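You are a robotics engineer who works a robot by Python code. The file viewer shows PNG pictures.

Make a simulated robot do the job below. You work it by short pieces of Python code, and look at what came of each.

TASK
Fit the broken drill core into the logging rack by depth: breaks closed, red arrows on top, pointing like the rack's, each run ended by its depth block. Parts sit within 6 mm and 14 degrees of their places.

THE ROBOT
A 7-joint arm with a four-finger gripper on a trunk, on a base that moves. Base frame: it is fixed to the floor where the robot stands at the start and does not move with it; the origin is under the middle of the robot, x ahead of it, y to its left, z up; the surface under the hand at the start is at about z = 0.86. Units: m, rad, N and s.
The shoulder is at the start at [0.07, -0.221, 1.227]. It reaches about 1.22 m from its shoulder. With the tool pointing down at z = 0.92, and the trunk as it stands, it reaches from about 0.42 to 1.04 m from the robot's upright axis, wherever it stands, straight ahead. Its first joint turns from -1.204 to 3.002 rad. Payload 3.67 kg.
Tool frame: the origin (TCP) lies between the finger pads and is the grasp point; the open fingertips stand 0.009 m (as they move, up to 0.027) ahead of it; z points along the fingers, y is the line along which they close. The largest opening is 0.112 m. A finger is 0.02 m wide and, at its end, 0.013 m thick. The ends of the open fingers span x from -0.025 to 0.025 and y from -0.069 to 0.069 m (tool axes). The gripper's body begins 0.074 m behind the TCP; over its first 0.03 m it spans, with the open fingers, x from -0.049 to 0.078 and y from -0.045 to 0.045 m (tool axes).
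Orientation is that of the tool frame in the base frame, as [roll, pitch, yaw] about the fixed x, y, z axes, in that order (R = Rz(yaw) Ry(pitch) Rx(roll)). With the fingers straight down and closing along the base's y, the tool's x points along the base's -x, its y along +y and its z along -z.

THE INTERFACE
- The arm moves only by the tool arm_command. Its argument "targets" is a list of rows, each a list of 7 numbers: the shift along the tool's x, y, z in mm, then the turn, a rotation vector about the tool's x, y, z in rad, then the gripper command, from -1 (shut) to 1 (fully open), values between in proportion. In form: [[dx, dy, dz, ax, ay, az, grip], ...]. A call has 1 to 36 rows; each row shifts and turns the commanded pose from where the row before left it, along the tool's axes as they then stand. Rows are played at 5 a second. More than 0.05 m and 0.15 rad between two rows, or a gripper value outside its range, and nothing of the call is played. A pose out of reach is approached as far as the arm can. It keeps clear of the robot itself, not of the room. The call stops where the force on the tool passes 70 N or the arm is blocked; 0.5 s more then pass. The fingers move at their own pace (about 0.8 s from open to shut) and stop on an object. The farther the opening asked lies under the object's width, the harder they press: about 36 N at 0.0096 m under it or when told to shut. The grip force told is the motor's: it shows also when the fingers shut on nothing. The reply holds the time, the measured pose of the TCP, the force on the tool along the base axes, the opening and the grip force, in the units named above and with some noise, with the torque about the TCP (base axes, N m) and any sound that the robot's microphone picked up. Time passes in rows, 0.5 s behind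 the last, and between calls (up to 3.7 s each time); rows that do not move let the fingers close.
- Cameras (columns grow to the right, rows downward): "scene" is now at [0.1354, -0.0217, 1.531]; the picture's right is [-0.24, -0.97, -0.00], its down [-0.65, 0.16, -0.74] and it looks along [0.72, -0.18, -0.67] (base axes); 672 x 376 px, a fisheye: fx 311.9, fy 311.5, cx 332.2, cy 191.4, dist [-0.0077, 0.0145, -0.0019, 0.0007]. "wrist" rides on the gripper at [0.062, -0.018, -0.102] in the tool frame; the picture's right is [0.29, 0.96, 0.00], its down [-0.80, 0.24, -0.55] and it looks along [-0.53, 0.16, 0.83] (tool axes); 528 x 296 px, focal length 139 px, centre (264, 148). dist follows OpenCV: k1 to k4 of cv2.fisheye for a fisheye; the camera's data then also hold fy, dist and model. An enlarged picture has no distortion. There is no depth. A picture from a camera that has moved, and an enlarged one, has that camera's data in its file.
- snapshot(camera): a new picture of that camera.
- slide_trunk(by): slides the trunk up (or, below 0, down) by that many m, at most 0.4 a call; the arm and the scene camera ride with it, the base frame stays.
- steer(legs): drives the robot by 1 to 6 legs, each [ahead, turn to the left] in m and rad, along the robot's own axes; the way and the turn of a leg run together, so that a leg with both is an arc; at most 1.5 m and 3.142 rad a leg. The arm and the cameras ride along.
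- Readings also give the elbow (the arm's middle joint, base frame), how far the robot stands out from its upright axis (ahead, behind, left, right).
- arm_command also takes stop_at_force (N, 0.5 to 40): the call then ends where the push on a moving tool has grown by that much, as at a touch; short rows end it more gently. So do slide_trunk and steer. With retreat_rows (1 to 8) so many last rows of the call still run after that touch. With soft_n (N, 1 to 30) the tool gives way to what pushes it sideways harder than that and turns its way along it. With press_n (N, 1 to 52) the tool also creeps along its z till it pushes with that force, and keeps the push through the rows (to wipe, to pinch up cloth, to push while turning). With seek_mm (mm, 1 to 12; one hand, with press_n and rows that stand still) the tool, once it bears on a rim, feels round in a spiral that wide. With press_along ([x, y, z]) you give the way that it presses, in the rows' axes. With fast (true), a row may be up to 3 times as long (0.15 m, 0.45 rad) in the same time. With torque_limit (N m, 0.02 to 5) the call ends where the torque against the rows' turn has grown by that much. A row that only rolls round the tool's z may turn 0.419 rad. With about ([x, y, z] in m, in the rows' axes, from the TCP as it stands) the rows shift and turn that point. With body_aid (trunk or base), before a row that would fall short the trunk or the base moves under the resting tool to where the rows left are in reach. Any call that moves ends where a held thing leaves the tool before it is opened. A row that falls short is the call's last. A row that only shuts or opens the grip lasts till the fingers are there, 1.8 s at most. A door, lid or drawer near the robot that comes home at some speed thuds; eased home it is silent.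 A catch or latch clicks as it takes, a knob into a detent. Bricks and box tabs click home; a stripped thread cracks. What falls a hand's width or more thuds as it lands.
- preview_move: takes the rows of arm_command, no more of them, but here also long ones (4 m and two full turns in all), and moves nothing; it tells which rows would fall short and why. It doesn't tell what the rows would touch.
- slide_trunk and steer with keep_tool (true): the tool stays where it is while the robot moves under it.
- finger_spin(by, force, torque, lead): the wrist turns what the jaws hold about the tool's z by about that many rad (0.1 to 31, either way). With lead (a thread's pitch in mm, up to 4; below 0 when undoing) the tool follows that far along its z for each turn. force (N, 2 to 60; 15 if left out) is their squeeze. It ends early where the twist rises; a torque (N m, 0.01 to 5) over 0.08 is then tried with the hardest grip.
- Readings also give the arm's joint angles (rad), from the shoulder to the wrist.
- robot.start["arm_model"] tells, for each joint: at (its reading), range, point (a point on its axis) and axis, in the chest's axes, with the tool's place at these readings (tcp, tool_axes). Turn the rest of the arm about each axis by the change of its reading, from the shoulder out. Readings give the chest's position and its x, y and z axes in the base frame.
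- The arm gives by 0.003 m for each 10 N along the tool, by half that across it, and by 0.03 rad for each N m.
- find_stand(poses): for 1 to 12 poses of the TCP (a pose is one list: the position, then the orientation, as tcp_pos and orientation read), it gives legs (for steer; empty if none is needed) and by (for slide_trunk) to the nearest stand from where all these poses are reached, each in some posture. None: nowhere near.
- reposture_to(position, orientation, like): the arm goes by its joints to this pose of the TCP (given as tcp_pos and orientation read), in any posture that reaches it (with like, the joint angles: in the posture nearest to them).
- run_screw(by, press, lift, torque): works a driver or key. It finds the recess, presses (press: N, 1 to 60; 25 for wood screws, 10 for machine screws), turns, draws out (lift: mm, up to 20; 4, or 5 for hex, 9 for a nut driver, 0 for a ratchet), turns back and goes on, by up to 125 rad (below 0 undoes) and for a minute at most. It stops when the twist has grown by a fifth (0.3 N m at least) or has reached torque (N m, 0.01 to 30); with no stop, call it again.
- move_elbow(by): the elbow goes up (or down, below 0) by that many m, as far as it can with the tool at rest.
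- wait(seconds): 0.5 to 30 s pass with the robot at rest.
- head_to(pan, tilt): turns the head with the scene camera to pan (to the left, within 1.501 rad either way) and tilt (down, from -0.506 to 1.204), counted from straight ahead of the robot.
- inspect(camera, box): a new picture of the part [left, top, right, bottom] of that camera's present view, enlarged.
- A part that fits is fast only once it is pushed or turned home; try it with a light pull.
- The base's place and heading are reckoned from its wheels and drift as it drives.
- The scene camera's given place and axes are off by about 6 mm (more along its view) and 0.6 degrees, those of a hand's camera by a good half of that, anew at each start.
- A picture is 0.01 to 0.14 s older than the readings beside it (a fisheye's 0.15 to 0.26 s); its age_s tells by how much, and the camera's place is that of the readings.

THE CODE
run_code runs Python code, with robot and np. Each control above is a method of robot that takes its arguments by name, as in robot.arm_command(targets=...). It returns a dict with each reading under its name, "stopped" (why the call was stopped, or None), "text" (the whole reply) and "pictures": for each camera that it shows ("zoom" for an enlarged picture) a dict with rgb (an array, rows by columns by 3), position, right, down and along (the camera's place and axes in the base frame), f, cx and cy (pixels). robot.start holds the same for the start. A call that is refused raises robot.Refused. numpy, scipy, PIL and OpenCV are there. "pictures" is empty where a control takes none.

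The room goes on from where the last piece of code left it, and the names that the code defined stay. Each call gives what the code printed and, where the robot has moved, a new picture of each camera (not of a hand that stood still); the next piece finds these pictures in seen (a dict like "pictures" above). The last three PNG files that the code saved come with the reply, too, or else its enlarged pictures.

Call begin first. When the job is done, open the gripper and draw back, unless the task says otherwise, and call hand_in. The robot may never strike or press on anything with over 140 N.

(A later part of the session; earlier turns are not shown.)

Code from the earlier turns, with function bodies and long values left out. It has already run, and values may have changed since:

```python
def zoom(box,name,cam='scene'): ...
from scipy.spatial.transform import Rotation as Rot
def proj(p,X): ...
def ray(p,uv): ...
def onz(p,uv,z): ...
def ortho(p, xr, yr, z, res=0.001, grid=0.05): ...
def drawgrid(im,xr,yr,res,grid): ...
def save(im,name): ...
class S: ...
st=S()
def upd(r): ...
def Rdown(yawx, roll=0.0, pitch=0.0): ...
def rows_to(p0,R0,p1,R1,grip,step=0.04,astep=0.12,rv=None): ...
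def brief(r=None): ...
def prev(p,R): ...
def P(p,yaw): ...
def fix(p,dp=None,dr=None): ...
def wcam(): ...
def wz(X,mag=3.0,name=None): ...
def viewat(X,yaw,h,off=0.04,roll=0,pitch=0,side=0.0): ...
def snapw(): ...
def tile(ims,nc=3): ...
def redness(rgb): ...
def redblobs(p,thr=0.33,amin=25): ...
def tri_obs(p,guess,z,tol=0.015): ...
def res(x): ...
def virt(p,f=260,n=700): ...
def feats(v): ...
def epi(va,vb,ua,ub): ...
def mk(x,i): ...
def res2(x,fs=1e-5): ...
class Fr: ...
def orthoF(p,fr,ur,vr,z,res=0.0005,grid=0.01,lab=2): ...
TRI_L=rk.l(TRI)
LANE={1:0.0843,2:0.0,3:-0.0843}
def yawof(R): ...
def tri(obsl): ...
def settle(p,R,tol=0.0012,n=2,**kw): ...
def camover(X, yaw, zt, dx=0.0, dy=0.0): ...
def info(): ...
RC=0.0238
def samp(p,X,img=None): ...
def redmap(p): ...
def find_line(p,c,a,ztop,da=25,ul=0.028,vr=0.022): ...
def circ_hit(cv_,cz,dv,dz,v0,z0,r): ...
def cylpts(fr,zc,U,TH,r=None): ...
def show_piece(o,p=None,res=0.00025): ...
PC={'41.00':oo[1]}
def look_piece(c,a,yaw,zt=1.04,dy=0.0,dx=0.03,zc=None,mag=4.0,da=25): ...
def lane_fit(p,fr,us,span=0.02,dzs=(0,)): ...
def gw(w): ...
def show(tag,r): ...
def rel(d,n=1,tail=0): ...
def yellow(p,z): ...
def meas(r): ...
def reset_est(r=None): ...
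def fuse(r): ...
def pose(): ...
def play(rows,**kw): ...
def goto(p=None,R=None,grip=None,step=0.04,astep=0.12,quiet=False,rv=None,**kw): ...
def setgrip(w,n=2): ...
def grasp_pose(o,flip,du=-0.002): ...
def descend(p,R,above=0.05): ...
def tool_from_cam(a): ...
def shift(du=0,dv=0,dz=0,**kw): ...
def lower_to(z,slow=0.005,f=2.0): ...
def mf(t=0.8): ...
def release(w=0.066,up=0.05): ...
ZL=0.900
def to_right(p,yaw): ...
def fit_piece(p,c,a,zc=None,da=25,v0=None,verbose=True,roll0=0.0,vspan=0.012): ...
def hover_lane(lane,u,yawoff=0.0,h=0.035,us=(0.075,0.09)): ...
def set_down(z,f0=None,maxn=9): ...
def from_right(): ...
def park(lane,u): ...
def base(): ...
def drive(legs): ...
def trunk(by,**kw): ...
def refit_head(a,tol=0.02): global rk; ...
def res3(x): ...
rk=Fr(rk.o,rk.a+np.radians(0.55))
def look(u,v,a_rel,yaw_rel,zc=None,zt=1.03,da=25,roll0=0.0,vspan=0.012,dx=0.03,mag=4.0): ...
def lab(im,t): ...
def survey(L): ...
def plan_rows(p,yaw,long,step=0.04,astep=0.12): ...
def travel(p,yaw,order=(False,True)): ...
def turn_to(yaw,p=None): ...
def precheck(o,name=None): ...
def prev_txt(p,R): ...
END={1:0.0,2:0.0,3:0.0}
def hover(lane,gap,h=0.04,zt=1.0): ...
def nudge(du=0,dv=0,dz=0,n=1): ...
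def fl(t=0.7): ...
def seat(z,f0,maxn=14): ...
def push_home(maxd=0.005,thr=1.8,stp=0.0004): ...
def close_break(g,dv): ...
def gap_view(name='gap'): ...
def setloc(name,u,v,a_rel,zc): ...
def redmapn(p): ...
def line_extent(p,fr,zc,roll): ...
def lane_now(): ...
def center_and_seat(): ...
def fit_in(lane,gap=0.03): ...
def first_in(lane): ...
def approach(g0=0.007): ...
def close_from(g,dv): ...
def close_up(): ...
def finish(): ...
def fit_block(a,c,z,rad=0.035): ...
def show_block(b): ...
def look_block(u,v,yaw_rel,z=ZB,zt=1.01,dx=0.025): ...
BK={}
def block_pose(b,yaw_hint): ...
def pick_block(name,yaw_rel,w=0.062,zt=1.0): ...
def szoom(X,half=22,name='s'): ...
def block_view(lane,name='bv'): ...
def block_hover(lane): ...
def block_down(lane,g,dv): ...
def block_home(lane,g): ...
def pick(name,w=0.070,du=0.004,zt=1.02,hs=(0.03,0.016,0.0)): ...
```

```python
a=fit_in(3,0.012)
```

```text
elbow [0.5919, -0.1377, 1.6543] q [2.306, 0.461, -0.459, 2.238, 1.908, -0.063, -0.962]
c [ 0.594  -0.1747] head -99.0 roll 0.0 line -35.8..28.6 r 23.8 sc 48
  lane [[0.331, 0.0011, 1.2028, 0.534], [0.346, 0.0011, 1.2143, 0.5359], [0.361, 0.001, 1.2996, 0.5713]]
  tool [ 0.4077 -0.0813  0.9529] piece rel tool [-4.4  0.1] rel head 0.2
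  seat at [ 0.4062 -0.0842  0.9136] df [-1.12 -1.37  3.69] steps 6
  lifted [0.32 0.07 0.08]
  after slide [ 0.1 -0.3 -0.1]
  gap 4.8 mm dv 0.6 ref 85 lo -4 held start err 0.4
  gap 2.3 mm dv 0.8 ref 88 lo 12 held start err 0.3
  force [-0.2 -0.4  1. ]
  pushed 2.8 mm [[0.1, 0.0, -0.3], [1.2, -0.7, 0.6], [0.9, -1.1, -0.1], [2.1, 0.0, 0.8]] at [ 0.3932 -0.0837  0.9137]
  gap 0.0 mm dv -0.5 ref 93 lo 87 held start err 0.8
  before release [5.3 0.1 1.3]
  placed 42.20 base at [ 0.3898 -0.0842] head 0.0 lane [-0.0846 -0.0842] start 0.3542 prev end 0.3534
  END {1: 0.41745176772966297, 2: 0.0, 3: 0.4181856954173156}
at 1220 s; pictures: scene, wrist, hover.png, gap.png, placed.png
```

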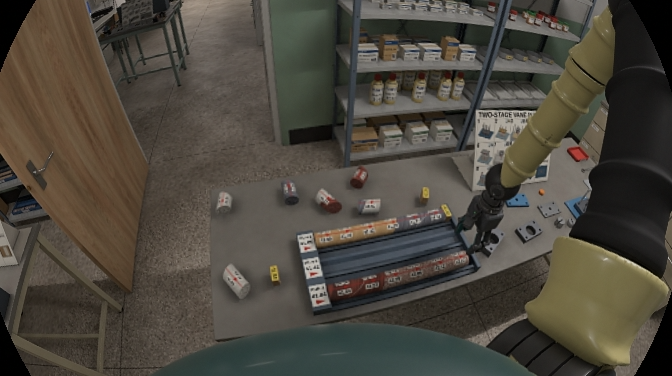

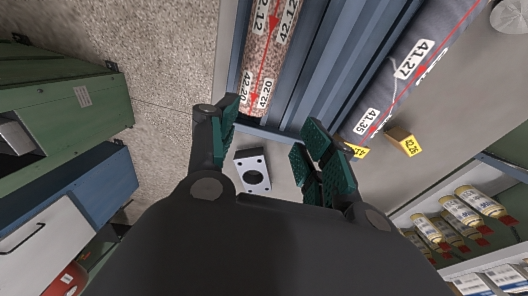

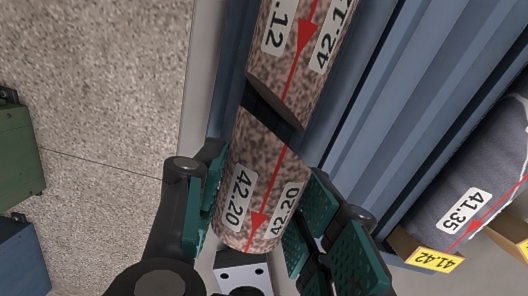

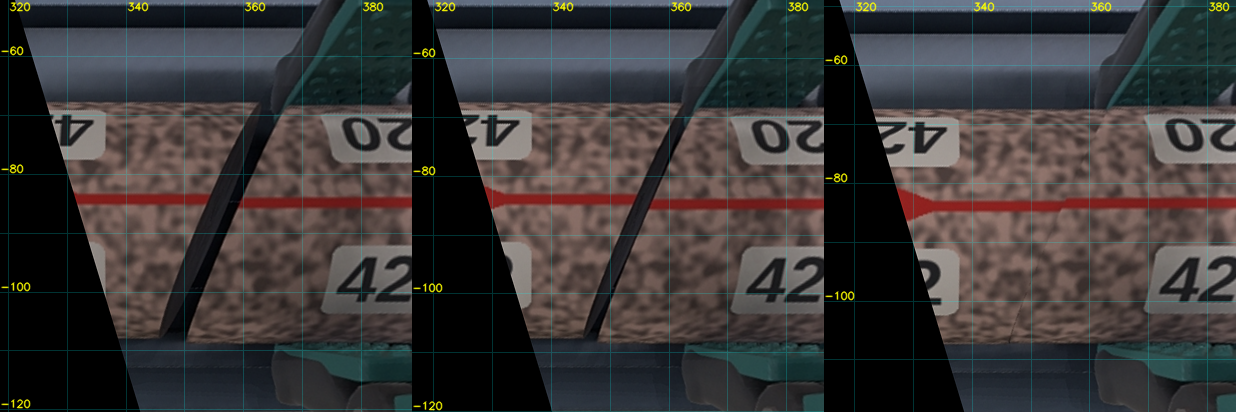

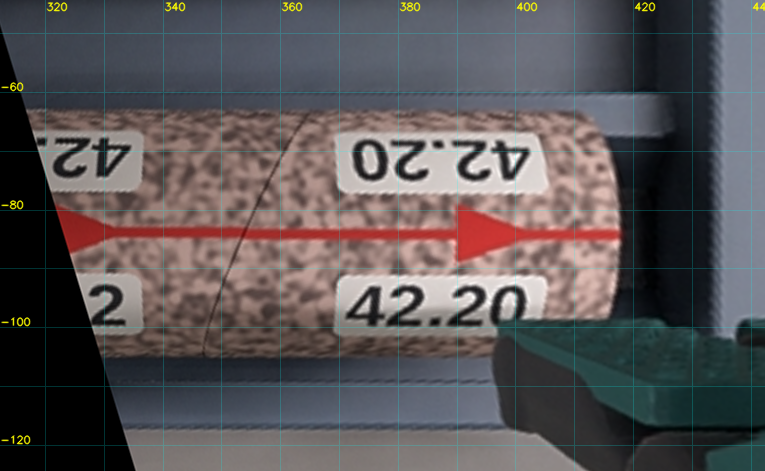

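```python
goto(rk.w([0.42,0.1,1.02]),quiet=True); info()
BK['42.26']=look_block(0.405,0.19,-28); save(show_block(BK['42.26']),'a')
tgt,Rn=pick_block('42.26',-28,w=0.062)
goto(tgt+[0,0,0.05],Rn,step=0.01,quiet=True); goto([tgt[0],tgt[1],1.02],Rn,quiet=True)
travel(rk.w([0.42,0.1,1.02]),rk.a+np.pi)
g,dv,ang=block_hover(3)
```

```text
elbow [0.4841, -0.238, 1.635] q [2.438, 0.761, -0.08, 1.911, 2.115, 0.585, -1.232]
elbow [0.596, -0.1587, 1.6261] q [2.258, 0.538, -0.007, 1.742, 2.471, 0.541, 2.232]
  block at [0.398  0.1805] long axis 65.7 label 43.9 x 17.6
elbow [0.5901, -0.1769, 1.6163] q [2.251, 0.576, -0.009, 1.731, 2.436, 0.546, 2.166]
  block at [0.3998 0.1799] long axis 65.6 label 44.4 x 18.1
  off [-0.1  0.8 38.4]
  block at [0.3991 0.1787] long axis 65.8 label 44.3 x 18.0
  off [ 0.7 -0.4 18. ]
t 1237.8 tcp [ 0.8604 -0.1979  0.9204] yawx -123.6 z [-0.002  0.004 -1.   ] F [-0.1, -0.1, 1.0] w 0.0471 gf 35.8 stop None
  bz 0.0119
elbow [0.2976, -0.2988, 1.6221] q [2.906, 1.002, -0.494, 2.239, 1.639, 0.658, -1.007]
  block at [ 0.4339 -0.0845] long axis 90.0 label 44.0 x 17.6
  tool [ 0.4502 -0.0852  0.9906] core end 0.4179 line v -0.0841 gap 6.0 dv 0.4 turn 0.0
at 1251 s; pictures: scene, wrist, a.png, pre.png, bv.png
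```

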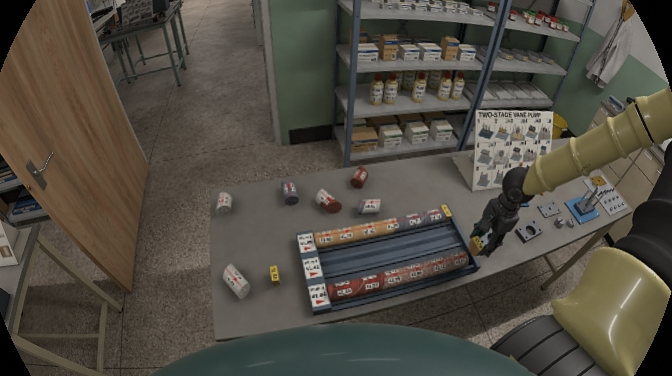

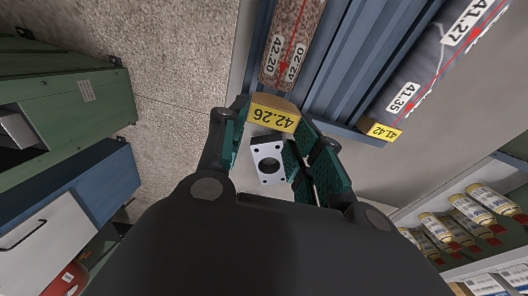

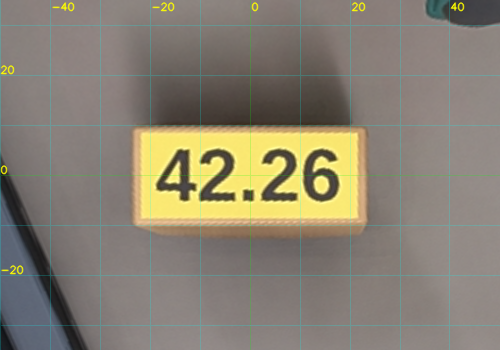

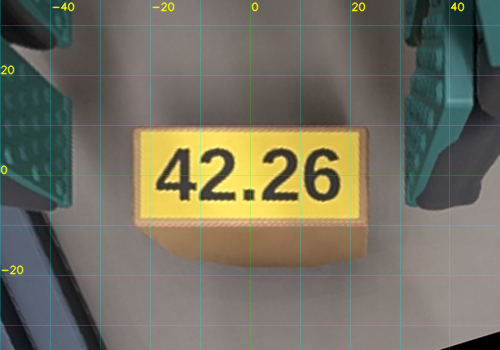

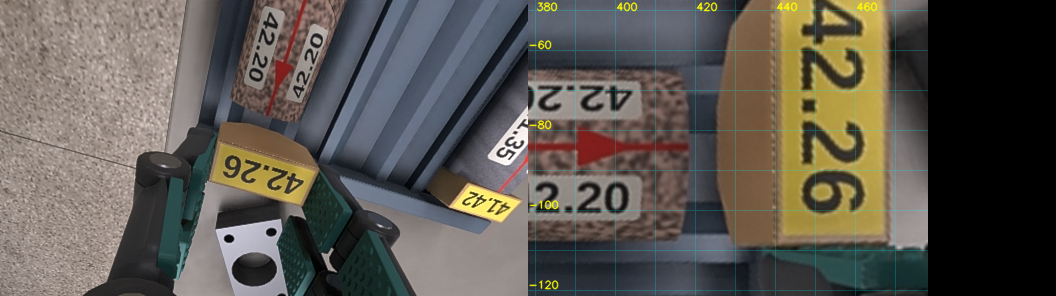

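```python
f=block_down(3,g,dv)
g,dv,ang=block_view(3)
if f[2]>1.2 and pose()[0][2]<0.936: block_home(3,g)
```

```text
block at [ 0.4325 -0.0828] long axis 90.0 label 44.0 x 17.6
  tool [ 0.4488 -0.0835  0.9621] core end 0.4182 line v -0.0846 gap 4.3 dv -1.7 turn 0.0
[ 0.2 -0.   0.2]
  block at [ 0.4316 -0.084 ] long axis 90.0 label 43.8 x 17.6
  tool [ 0.4479 -0.0848  0.9413] core end 0.4185 line v -0.0843 gap 3.1 dv -0.3 turn 0.0
[-0.2 -0.1 -0. ]
  seat at [ 0.4467 -0.0851  0.9303] df [1.31 0.41 4.44] steps 8
  block at [ 0.4305 -0.0841] long axis 90.8 label 44.0 x 17.8
  tool [ 0.4468 -0.0849  0.9317] core end 0.4173 line v -0.0840 gap 3.2 dv 0.1 turn 0.8
  pushed 0.0 mm [[1.7, -0.3, 5.0]] at [ 0.4451 -0.0851  0.931 ]
  block at [ 0.4307 -0.0841] long axis 90.0 label 43.8 x 17.6
  tool [ 0.447  -0.0849  0.9316] core end 0.4182 line v -0.0846 gap 2.6 dv -0.5 turn 0.0
  before release [1.4 0.3 5.2]
  block at [ 0.4279 -0.0837] long axis 90.5 label 44.3 x 17.9
at 1279 s; pictures: scene, wrist, bv.png, placed.png
```

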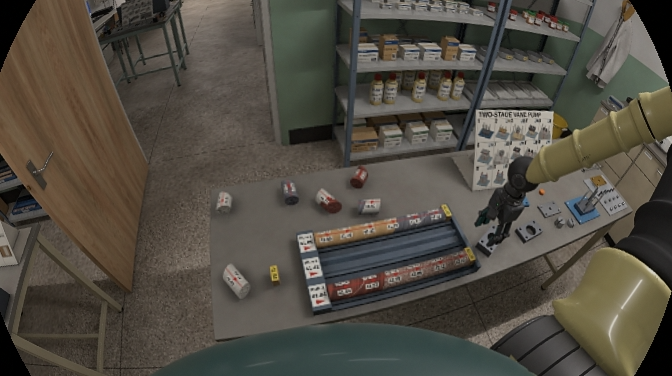

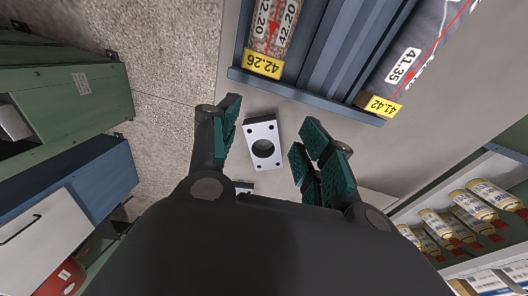

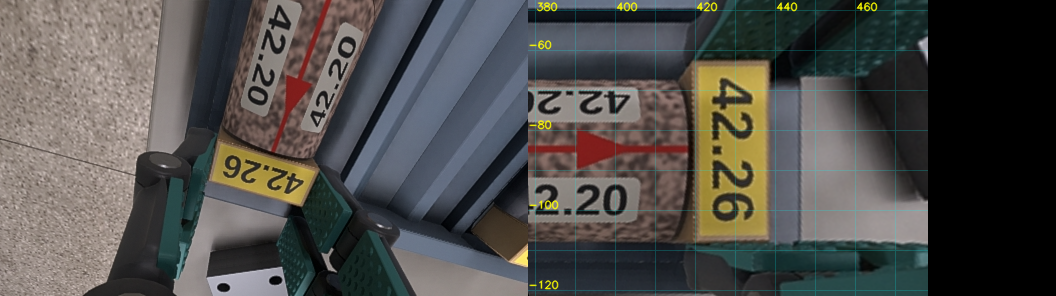

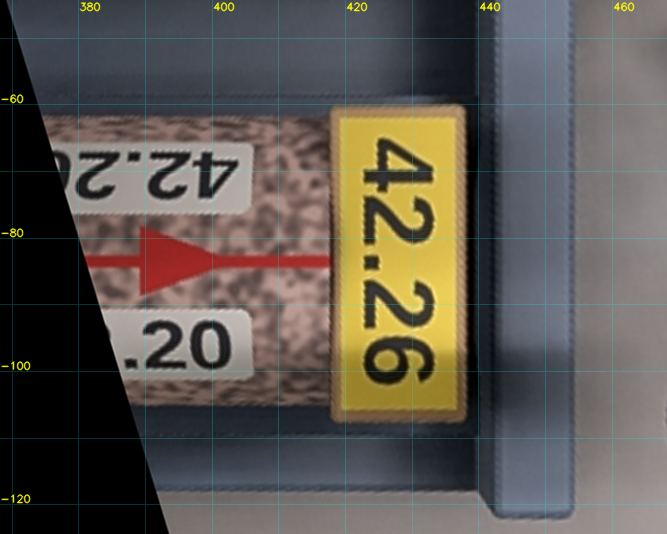

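```python
def hover(lane,gap,h=0.04,zt=1.0):
    o=PC[st.held]; u=END[lane]+gap-(o['u0']-st.du); R=Rdown(rk.a+np.pi)
    p=rk.w([u,LANE[lane]+0.0,ZL+st.gz+h])
    travel(np.array([p[0],p[1],zt]),rk.a+np.pi); goto(p,R,quiet=True,step=0.01); upd(robot.wait(seconds=0.7)); info()
    a=wz(p+R@np.array([0.03,0,0.03]),1.6); pt,Rt=tool_from_cam(a); st.last=a
    hh=fit_piece(a,pt,rk.a,pt[2]-st.gz,da=3,vspan=0.0); hl=rk.l(hh['fr'].o); pl=rk.l(pt)
    save(a['rgb'],'hover')
    if END[lane]==0:
        t=tri_obs(a,rk.w(TRI_L),0.9007,tol=0.01); off=np.mean([rk.l(t[k][1])[1]-TRI_L[k][1] for k in t])
    else:
        us=np.arange(END[lane]-0.014,END[lane]-0.004,0.0001); vs=LANE[lane]+np.arange(-0.006,0.006,0.0001); U,Vv=np.meshgrid(us,vs)
        m=samp(a,rk.w(np.stack([U,Vv,np.full_like(U,ZL+RC)],-1)),redmapn(a)).mean(1)
        if m.max()-np.median(m)<30: raise RuntimeError('no line seen')
        w=np.clip(m-0.5*(m.max()+np.median(m)),0,None); off=(vs*w).sum()/w.sum()-LANE[lane]
    print('  off %.1f'%(off*1e3),'tool',np.round(pl,4),'piece rel tool',np.round((hl-pl)[:2]*1000,1),'rel head %.1f'%np.degrees(hh['fr'].a-rk.a))
    st.s=hl[0]+o['u0']-pl[0]; st.lf=np.array([[0,off,3.,1.]]); st.pl=pl; st.hl=hl; st.lane=lane
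    return a
goto(pose()[0]+[0,0,0.02],quiet=True); travel(rk.w([0.15,0.2,1.02]),rk.a+np.radians(220)); info()
n=pick('41.42',du=0.0,w=0.068)
first_in(2)
```

```text
elbow [0.6328, -0.1456, 1.5913] q [2.145, 0.529, 0.426, 1.834, 2.014, 0.719, -1.445]
elbow [0.731, -0.0434, 1.5162] q [1.911, 0.307, 0.759, 1.499, 2.04, 0.939, -2.265]
c [1.0428 0.2023] head -7.4 roll 0.0 line -41.4..33.8 r 23.5 sc 64
  moved (mm) [-0.  -1.6] roll by outline 6.1
  off [-1.1  1.8 55. ]
c [1.0441 0.2027] head -7.3 roll 0.0 line -41.8..33.8 r 23.5 sc 72
  moved (mm) [ 1.2 -1. ] roll by outline 0.0
  off [ 0.2 -0.4 31. ]
c [1.0419 0.2033] head -7.4 roll 0.0 line -40.8..33.6 r 23.5 sc 69
  moved (mm) [-1.  -0.7] roll by outline -0.2
  off [ 0.2 -0.3 15. ]
t 1297.0 tcp [1.0434 0.2037 0.9024] yawx 172.5 z [-0.    -0.001 -1.   ] F [-0.3, -0.7, -0.6] w 0.0479 gf 35.6 stop None
  weight [-0.23  0.02 -3.7 ] 0.0479 gz 0.0139
elbow [0.7088, 0.195, 1.6591] q [2.229, -0.19, 0.049, 2.253, 2.033, -0.087, -0.272]
c [0.7301 0.159 ] head -99.0 roll 0.0 line -40.6..33.6 r 23.8 sc 84
  off 1.4 tool [5.360e-02 7.000e-04 9.559e-01] piece rel tool [-1.4 -0.4] rel head 0.2
  seat at [ 5.150e-02 -6.000e-04  9.144e-01] df [-0.44 -1.19  3.12] steps 7
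  lifted [-0.21  0.62 -0.3 ]
  to wall 8.1 tri off 0.2 1
  pushed 4.4 mm [[0.1, 0.4, -0.2], [0.1, 0.6, 0.2], [-0.1, 0.4, -0.3], [2.5, -0.3, 0.6]] at [ 0.0412 -0.      0.9163]
  before release [ 2.7 -1.1  4. ]
  placed 41.42 base at [0.0422 0.0006] head 0.0 lane [ 0.0005 -0.0004] start 0.0006 prev end 0.0000
  END {1: 0.41745176772966297, 2: 0.07576409653548172, 3: 0.4181856954173156}
at 1349 s; pictures: scene, wrist, hover.png, placed.png, b.png
```

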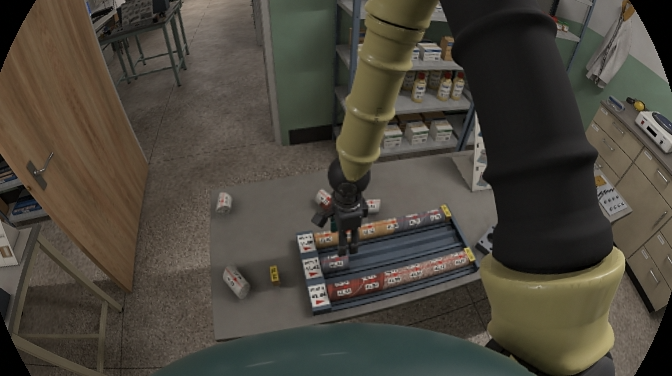

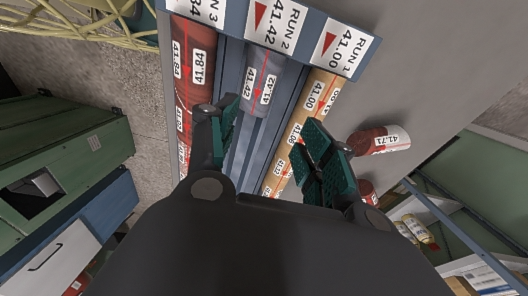

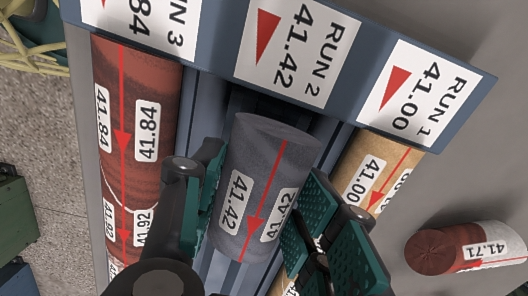

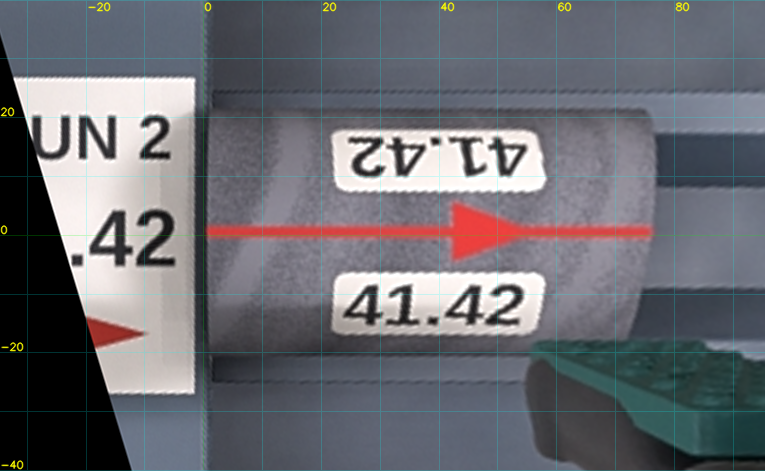

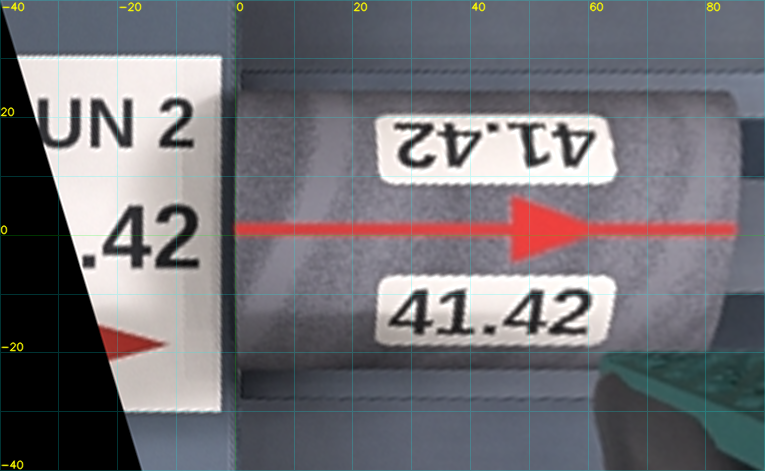

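```python
n=pick('41.50',du=0.0,w=0.064,zt=1.0)
a=fit_in(2,0.02)
```

```text
elbow [0.6315, -0.1253, 1.6183] q [2.192, 0.475, 0.241, 1.864, 2.14, 0.562, -0.723]
c [ 0.8867 -0.0161] head -108.3 roll 0.0 line -40.6..31.0 r 23.5 sc 94
  moved (mm) [0.  1.8] roll by outline -1.0
  off [ 0.7 -0.4 55.1]
c [ 0.8856 -0.0153] head -108.2 roll 0.0 line -40.2..30.8 r 23.5 sc 105
  moved (mm) [-0.4  0.5] roll by outline 7.3
  off [ 1.8  0.4 28. ]
c [ 0.8848 -0.0153] head -108.2 roll 0.0 line -40.2..30.8 r 23.5 sc 95
  moved (mm) [-0.2 -0.3] roll by outline -0.2
  off [ 0.5  0.8 16.4]
t 1360.8 tcp [ 0.8854 -0.0138  0.9043] yawx 71.8 z [-0.004 -0.001 -1.   ] F [-0.2, 0.0, 0.1] w 0.0476 gf 36.2 stop None
  weight [-0.1  -0.07 -3.32] 0.0476 gz 0.0157
elbow [0.7131, 0.1691, 1.6499] q [2.208, -0.152, -0.122, 2.271, 1.892, -0.195, -0.262]
c [0.7132 0.0742] head -99.0 roll 0.0 line -40.4..31.0 r 24.1 sc 68
  off -1.3 tool [ 0.1371 -0.0029  0.9569] piece rel tool [1.6 0. ] rel head 0.2
  seat at [ 1.351e-01 -8.000e-04  9.149e-01] df [ 1.29 -1.13  4.15] steps 9
  lifted [-0.13  0.33  0.19]
  after slide [-0.2 -0.2 -0.5]
  gap 5.3 mm dv -0.2 ref 108 lo -7 held start err -0.3
  gap 1.7 mm dv 0.8 ref 113 lo -10 held start err -0.3
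  force [ 0.2 -0.   0.1]
  pushed 2.4 mm [[-0.1, 0.3, -0.0], [1.4, -0.8, 0.3], [1.7, -0.7, 0.3], [5.8, -0.1, 1.4]] at [ 1.139e-01 -4.000e-04  9.160e-01]
  gap 0.0 mm dv 0.5 ref 111 lo 94 held start err 0.2
  before release [ 5.4 -2.   3.3]
  placed 41.50 base at [ 0.1181 -0.    ] head -0.2 lane [-0.0006 -0.0007] start 0.0779 prev end 0.0758
  END {1: 0.41745176772966297, 2: 0.14885332846508725, 3: 0.4181856954173156}
at 1408 s; pictures: scene, wrist, hover.png, gap.png, placed.png
```

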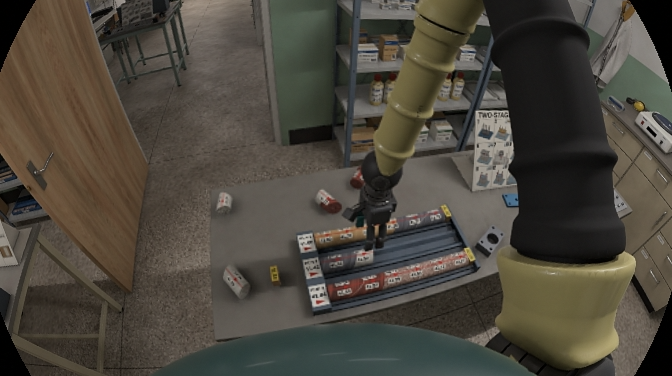

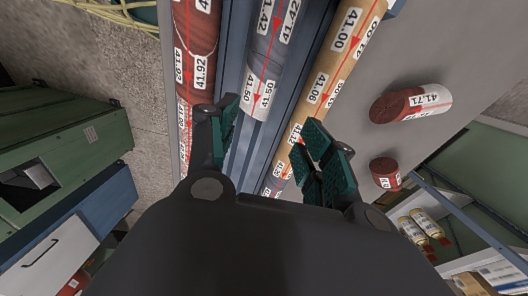

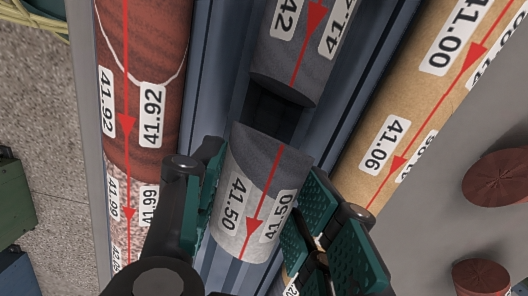

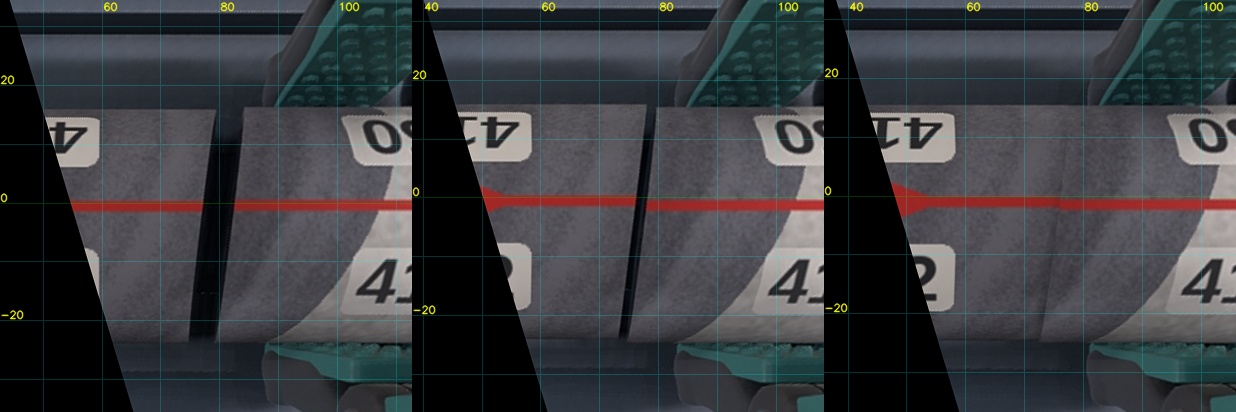

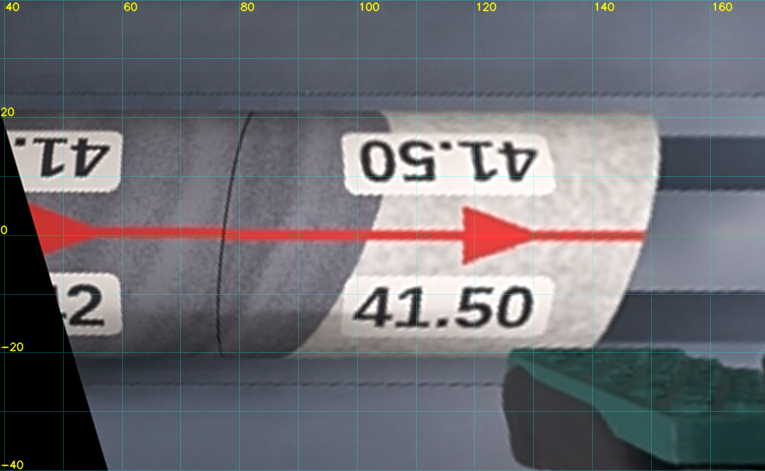

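```python
n=pick('41.57',du=0.002,w=0.068)
a=fit_in(2,0.02)
```

```text
elbow [0.7702, 0.1823, 1.5245] q [1.927, -0.145, 0.641, 1.251, 2.403, 0.888, 1.07]
c [1.0727 0.4281] head 162.0 roll 0.0 line -33.2..27.4 r 23.8 sc 60
  moved (mm) [-1. -0.] roll by outline -0.2
  off [ 0.5 -1.  54. ]
c [1.0734 0.4289] head 161.9 roll 0.0 line -33.4..27.4 r 23.5 sc 56
  moved (mm) [-1.4 -1. ] roll by outline 7.1
  off [ 0.9  0.3 30.8]
c [1.0722 0.4279] head 162.0 roll -0.0 line -33.2..27.2 r 23.5 sc 65
  moved (mm) [-0.6  0.4] roll by outline -0.2
  off [ 0.3 -0.3 16.9]
t 1422.3 tcp [1.0719 0.429  0.9043] yawx -18.0 z [ 0.003  0.001 -1.   ] F [-1.4, -0.2, 0.0] w 0.0477 gf 36.1 stop None
  weight [ 0.38 -0.2  -2.59] 0.0477 gz 0.0144
elbow [0.5862, -0.1914, 1.5979] q [2.218, 0.628, 0.173, 2.251, 1.41, 0.513, -0.23]
c [0.7066 0.0098] head -99.0 roll 0.0 line -32.8..27.4 r 23.8 sc 60
  off -0.1 tool [0.2055 0.0011 0.9562] piece rel tool [-2.2 -0.3] rel head 0.2
  seat at [ 2.027e-01 -8.000e-04  9.144e-01] df [ 1.29 -0.62  4.53] steps 8
  lifted [-0.11  0.18  0.43]
  after slide [-0.6 -1.3  3. ]
  gap 5.2 mm dv -0.3 ref 97 lo -9 held start err 0.4
  gap 3.0 mm dv -0.7 ref 98 lo -6 held start err 0.3
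  force [ 0.4 -1.   1.1]
  pushed 1.2 mm [[0.3, -1.6, 1.3], [0.1, -1.5, 1.1], [1.8, -0.1, 3.4], [2.1, 0.5, 1.5]] at [ 1.825e-01 -3.000e-04  9.157e-01]
  gap 0.0 mm dv 0.3 ref 95 lo 91 held start err 4.5
  before release [ 2.6 -0.7  3.6]
  placed 41.57 base at [ 0.182  -0.0009] head 0.2 lane [-0.0017 -0.0017] start 0.1488 prev end 0.1489
  END {1: 0.41745176772966297, 2: 0.20936303714114674, 3: 0.4181856954173156}
at 1470 s; pictures: scene, wrist, hover.png, gap.png, placed.png
```

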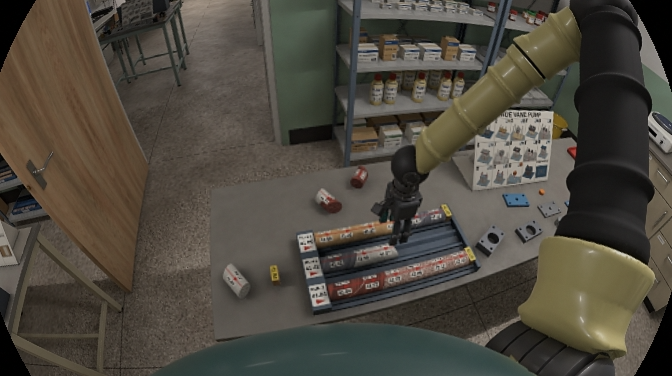

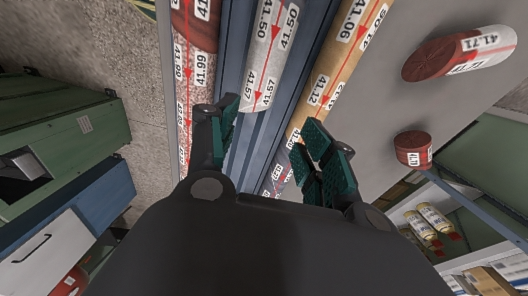

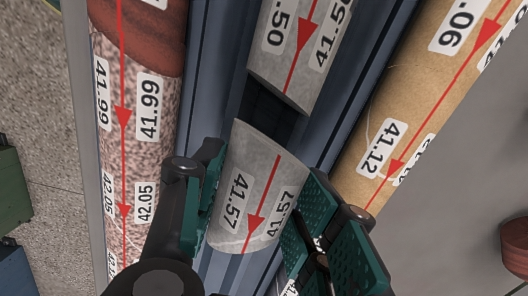

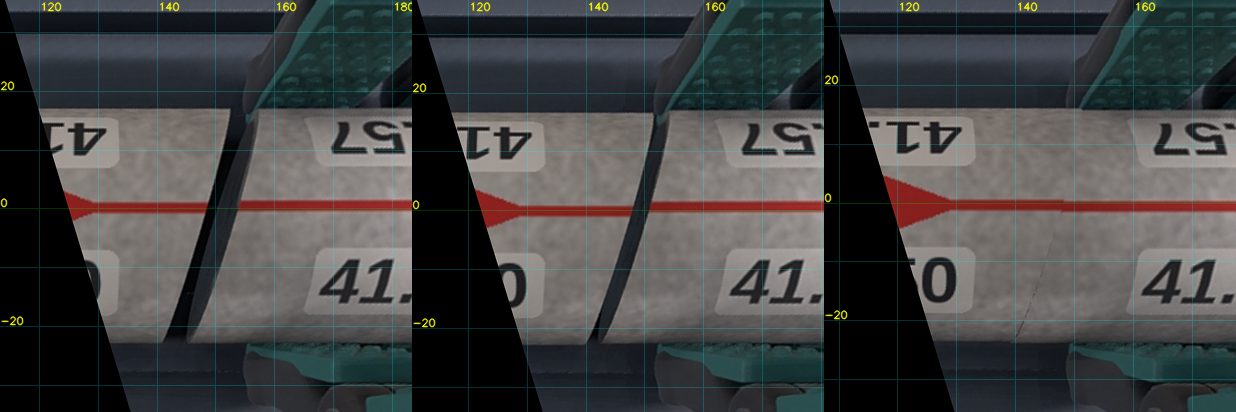

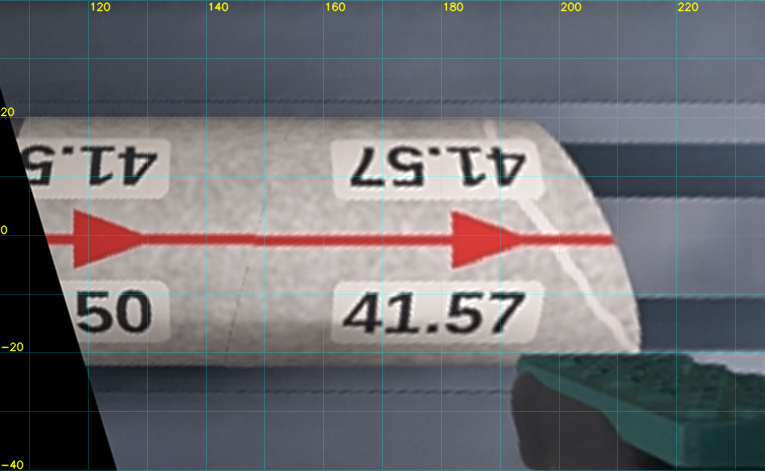

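```python
n=pick('41.63',du=0.0,w=0.068)
a=fit_in(2,0.02)
```

```text
elbow [0.7289, 0.1666, 1.6208] q [2.131, -0.096, 0.752, 2.0, 1.946, 0.623, 1.1]
c [0.7802 0.4498] head -156.9 roll -0.0 line -41.4..35.8 r 23.5 sc 68
  moved (mm) [-1.  -1.1] roll by outline -0.5
  off [-1.1 -1.6 55.5]
c [0.7805 0.4484] head -157.1 roll 0.0 line -41.6..36.2 r 23.8 sc 77
  moved (mm) [-0.8  0.3] roll by outline 7.3
  off [ 0.1  0.7 31.6]
c [0.7804 0.4492] head -156.9 roll -0.0 line -41.2..35.8 r 23.5 sc 80
  moved (mm) [-1.  -0.5] roll by outline -0.5
  off [ 1.5 -0.3 16.2]
t 1484.9 tcp [0.7803 0.4467 0.9025] yawx 23.3 z [-0.    -0.004 -1.   ] F [0.0, -0.8, 0.4] w 0.0479 gf 35.8 stop None
  weight [ 0.22  0.36 -3.36] 0.0479 gz 0.0155
elbow [0.5519, -0.2097, 1.6092] q [2.279, 0.679, 0.04, 2.217, 1.475, 0.457, -0.405]
c [ 0.6938 -0.0574] head -99.3 roll 0.0 line -42.0..36.2 r 24.1 sc 63
  off -1.1 tool [ 0.2705 -0.0012  0.953 ] piece rel tool [ 1.2 -0. ] rel head -0.2
  seat at [2.711e-01 6.000e-04 9.134e-01] df [-0.61 -0.46  4.76] steps 10
  lifted [ 0.31 -0.35  0.42]
  after slide [0.4 0.4 0.5]
  gap 6.4 mm dv -0.9 ref 91 lo -9 held start err -0.8
  gap 2.6 mm dv -0.1 ref 99 lo 3 held start err -0.7
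  force [0.1 0.6 0.2]
  pushed 2.0 mm [[0.5, 0.5, -0.0], [0.5, -0.2, 0.3], [0.4, 0.6, -0.0], [3.3, 0.7, 0.6]] at [ 2.492e-01 -8.000e-04  9.158e-01]
  gap 0.0 mm dv -0.8 ref 94 lo 62 held start err -0.7
  before release [4.2 1.2 1.8]
  placed 41.63 base at [ 0.2511 -0.0007] head -0.2 lane [-0.0007 -0.0014] start 0.2095 prev end 0.2094
  END {1: 0.41745176772966297, 2: 0.28705091770934316, 3: 0.4181856954173156}
at 1531 s; pictures: scene, wrist, hover.png, gap.png, placed.png
```

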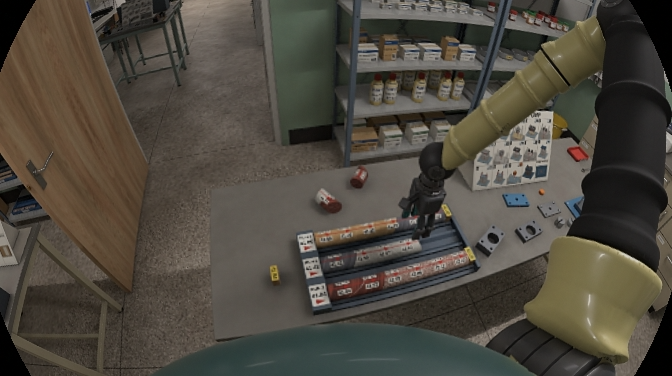

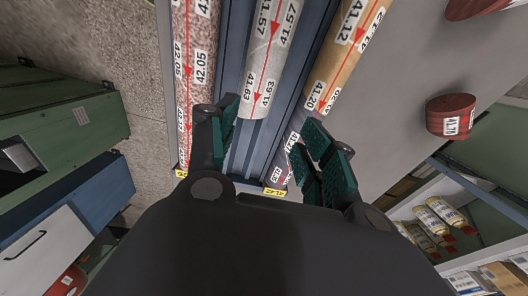

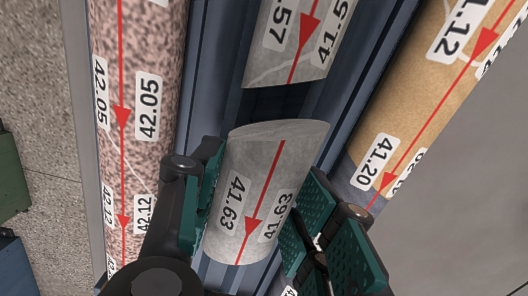

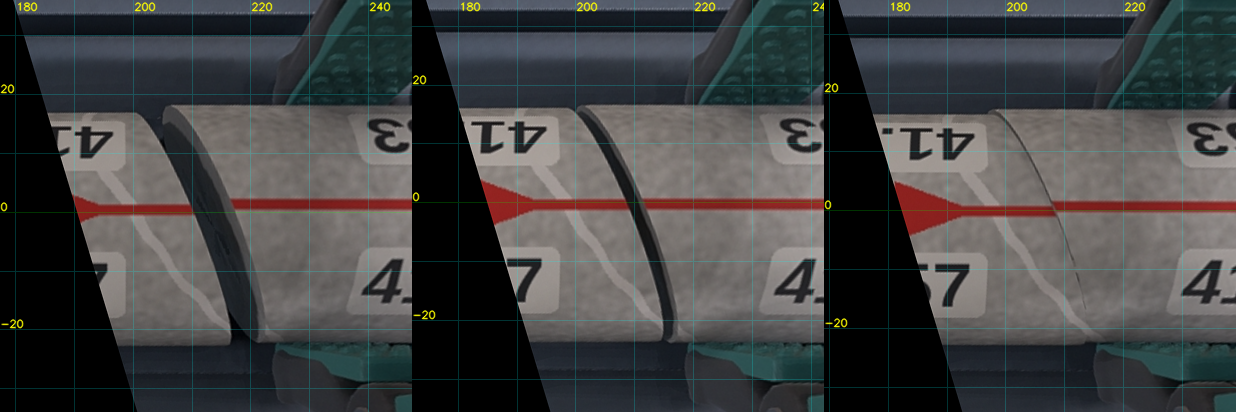

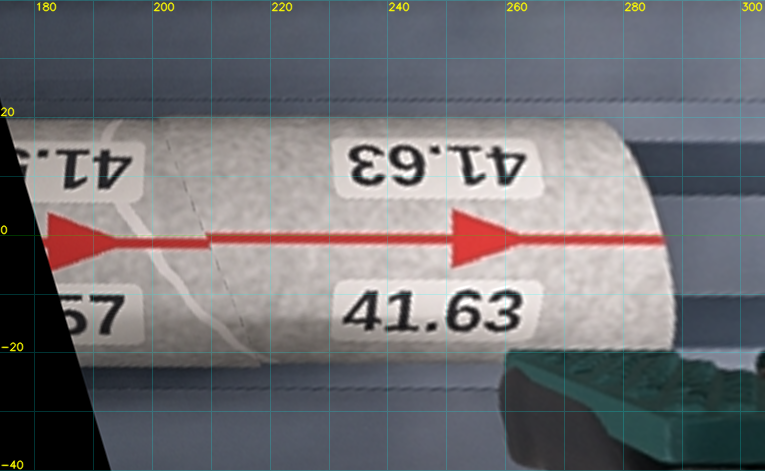

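```python
n=pick('41.71',du=0.0,w=0.068)
a=fit_in(2,0.02)
```

```text
elbow [0.6864, -0.053, 1.6091] q [2.133, 0.305, 0.386, 1.74, 2.251, 0.648, 0.232]
c [0.9558 0.1053] head -159.5 roll 0.0 line -37.6..26.8 r 23.5 sc 62
  moved (mm) [-2.4 -2.3] roll by outline -0.2
  off [ 0.4  1.3 55.8]
c [0.9547 0.1041] head -159.5 roll -0.0 line -37.8..26.6 r 23.5 sc 63
  moved (mm) [-1.  -1.6] roll by outline -0.5
  off [ 1.3  0.1 31.1]
c [0.9551 0.1048] head -159.5 roll 0.0 line -37.6..26.8 r 23.5 sc 64
  moved (mm) [-1.6 -2.1] roll by outline -0.5
  off [-0.6  0.2 15.4]
t 1545.7 tcp [0.9552 0.1028 0.9033] yawx 20.6 z [-0.001 -0.001 -1.   ] F [0.0, 0.0, 0.3] w 0.0475 gf 35.8 stop None
  weight [-0.12  0.12 -4.59] 0.0475 gz 0.0155
elbow [0.4933, -0.2538, 1.6003] q [2.36, 0.805, -0.065, 2.159, 1.58, 0.482, -0.667]
c [ 0.683  -0.1286] head -99.6 roll 0.0 line -37.6..27.8 r 24.1 sc 56
  off 0.5 tool [ 3.440e-01 -4.000e-04  9.545e-01] piece rel tool [-0.2 -0.2] rel head -0.4
  seat at [3.452e-01 3.000e-04 9.171e-01] df [ 0.42 -1.53  2.86] steps 4
  re-seat [ 3.452e-01 -6.000e-04  9.170e-01] [ 0.09 -0.14  1.81]
  lifted [0.08 0.12 0.14]
  after slide [ 0.1  0.5 -0. ]
  gap 9.3 mm dv -0.2 ref 89 lo -11 held start err 0.3
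  gap 3.2 mm dv -0.3 ref 95 lo -5 held start err 0.4
  force [-0.3  0.4  0.1]
  pushed 2.8 mm [[0.6, 0.0, 0.2], [0.4, 0.2, 0.6], [0.3, -0.2, 0.2], [1.8, 0.5, 0.1]] at [3.234e-01 1.000e-04 9.174e-01]
  gap 0.6 mm dv -1.8 ref 87 lo 42 held start err 0.7
  before release [4.7 0.4 2.7]
  placed 41.71 base at [ 0.3264 -0.0007] head -0.2 lane [-0.0006 -0.0008] start 0.2884 prev end 0.2871
  END {1: 0.41745176772966297, 2: 0.35343792341409064, 3: 0.4181856954173156}
at 1589 s; pictures: scene, wrist, hover.png, gap.png, placed.png
```

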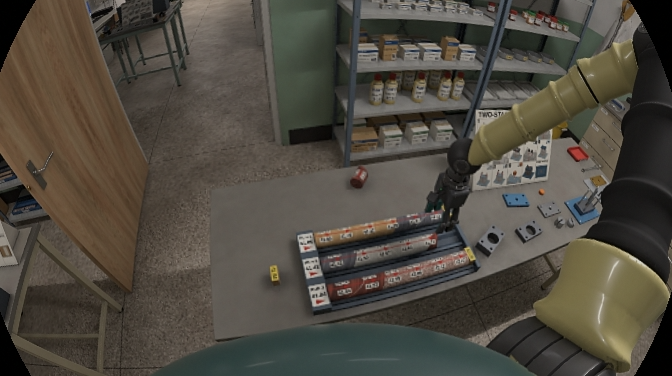

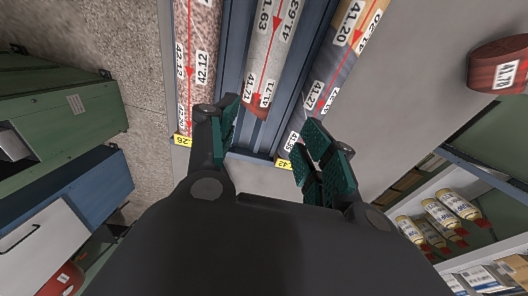

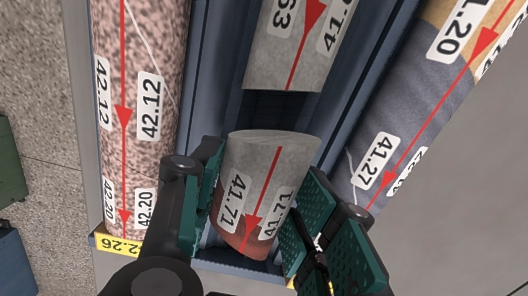

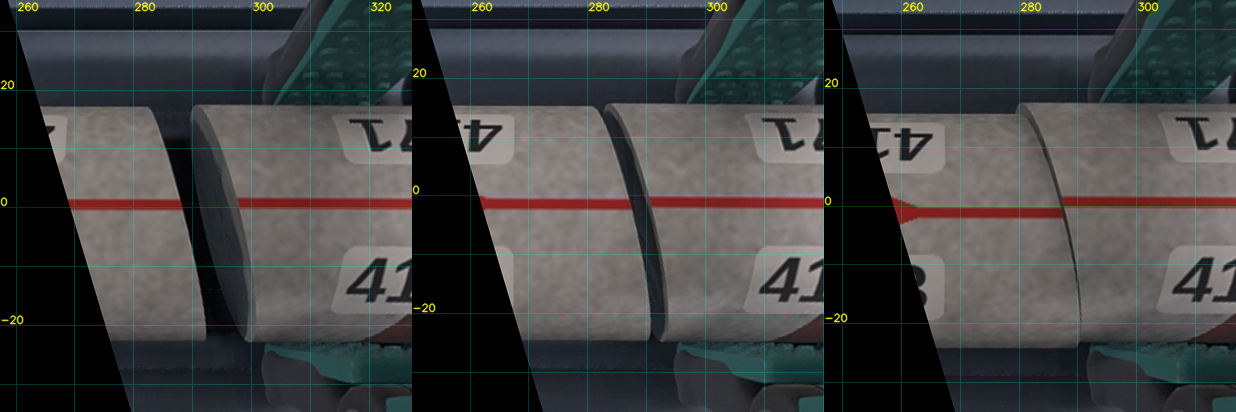

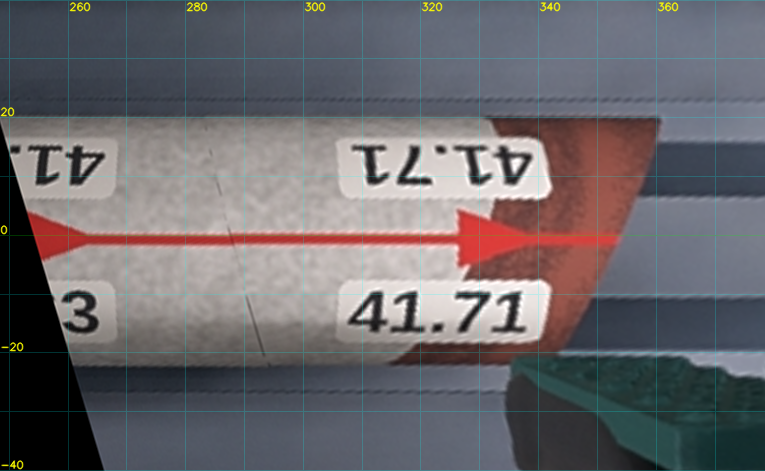

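```python
n=pick('41.78',du=0.003,w=0.068)
a=fit_in(2,0.012)
```

```text
elbow [0.6786, -0.087, 1.5843] q [2.098, 0.379, 0.272, 1.522, 2.452, 0.71, 1.049]
c [ 1.0124 -0.0413] head 132.6 roll 0.0 line -36.6..27.6 r 23.5 sc 57
  moved (mm) [-0.6  0.4] roll by outline -0.2
  off [ 2.2 -1.4 57.5]
c [ 1.0129 -0.0417] head 132.6 roll 0.0 line -36.6..27.2 r 23.5 sc 61
  moved (mm) [-1.2  0.3] roll by outline 0.0
  off [ 1.4  2.4 30.2]
c [ 1.0134 -0.0415] head 132.6 roll 0.0 line -36.2..27.2 r 23.5 sc 65
  moved (mm) [-1.4 -0.1] roll by outline -0.2
  off [ 0.4 -0.5 15.9]
t 1604.5 tcp [ 1.0101 -0.0395  0.9032] yawx -47.2 z [-0.001 -0.005 -1.   ] F [-0.1, -0.9, 1.5] w 0.0476 gf 35.7 stop None
  weight [ 0.19 -0.35 -3.85] 0.0476 gz 0.0152
elbow [0.3902, -0.3165, 1.5497] q [2.471, 1.049, -0.075, 2.094, 1.574, 0.677, -0.869]
c [ 0.6715 -0.1873] head -99.3 roll 0.0 line -36.6..27.2 r 24.1 sc 45
  off -0.5 tool [ 0.4067 -0.0021  0.956 ] piece rel tool [-3.2 -0.5] rel head -0.2
  seat at [0.4068 0.0015 0.9175] df [-0.67 -0.99  1.6 ] steps 5
  lifted [-0.11 -0.64  0.38]
  after slide [ 0.5 -0.7  1.1]
  gap 8.3 mm dv -3.0 ref 97 lo 2 held start err 0.7
  gap 2.4 mm dv -1.6 ref 101 lo 29 held start err 0.5
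  force [-0.2 -0.  -0.1]
  pushed 2.4 mm [[0.7, 0.7, 0.1], [0.1, 0.7, -0.2], [1.5, 0.4, 0.2], [3.0, -1.4, 2.7]] at [ 3.914e-01 -2.000e-04  9.187e-01]
  gap 0.0 mm dv -0.3 ref 99 lo 72 held start err 1.2
  before release [ 4.3 -1.5  3.6]
  placed 41.78 base at [ 0.3917 -0.0008] head 0.6 lane [-0.0002 -0.0005] start 0.3549 prev end 0.3534
  END {1: 0.41745176772966297, 2: 0.41929660490926246, 3: 0.4181856954173156}
at 1646 s; pictures: scene, wrist, hover.png, gap.png, placed.png
```

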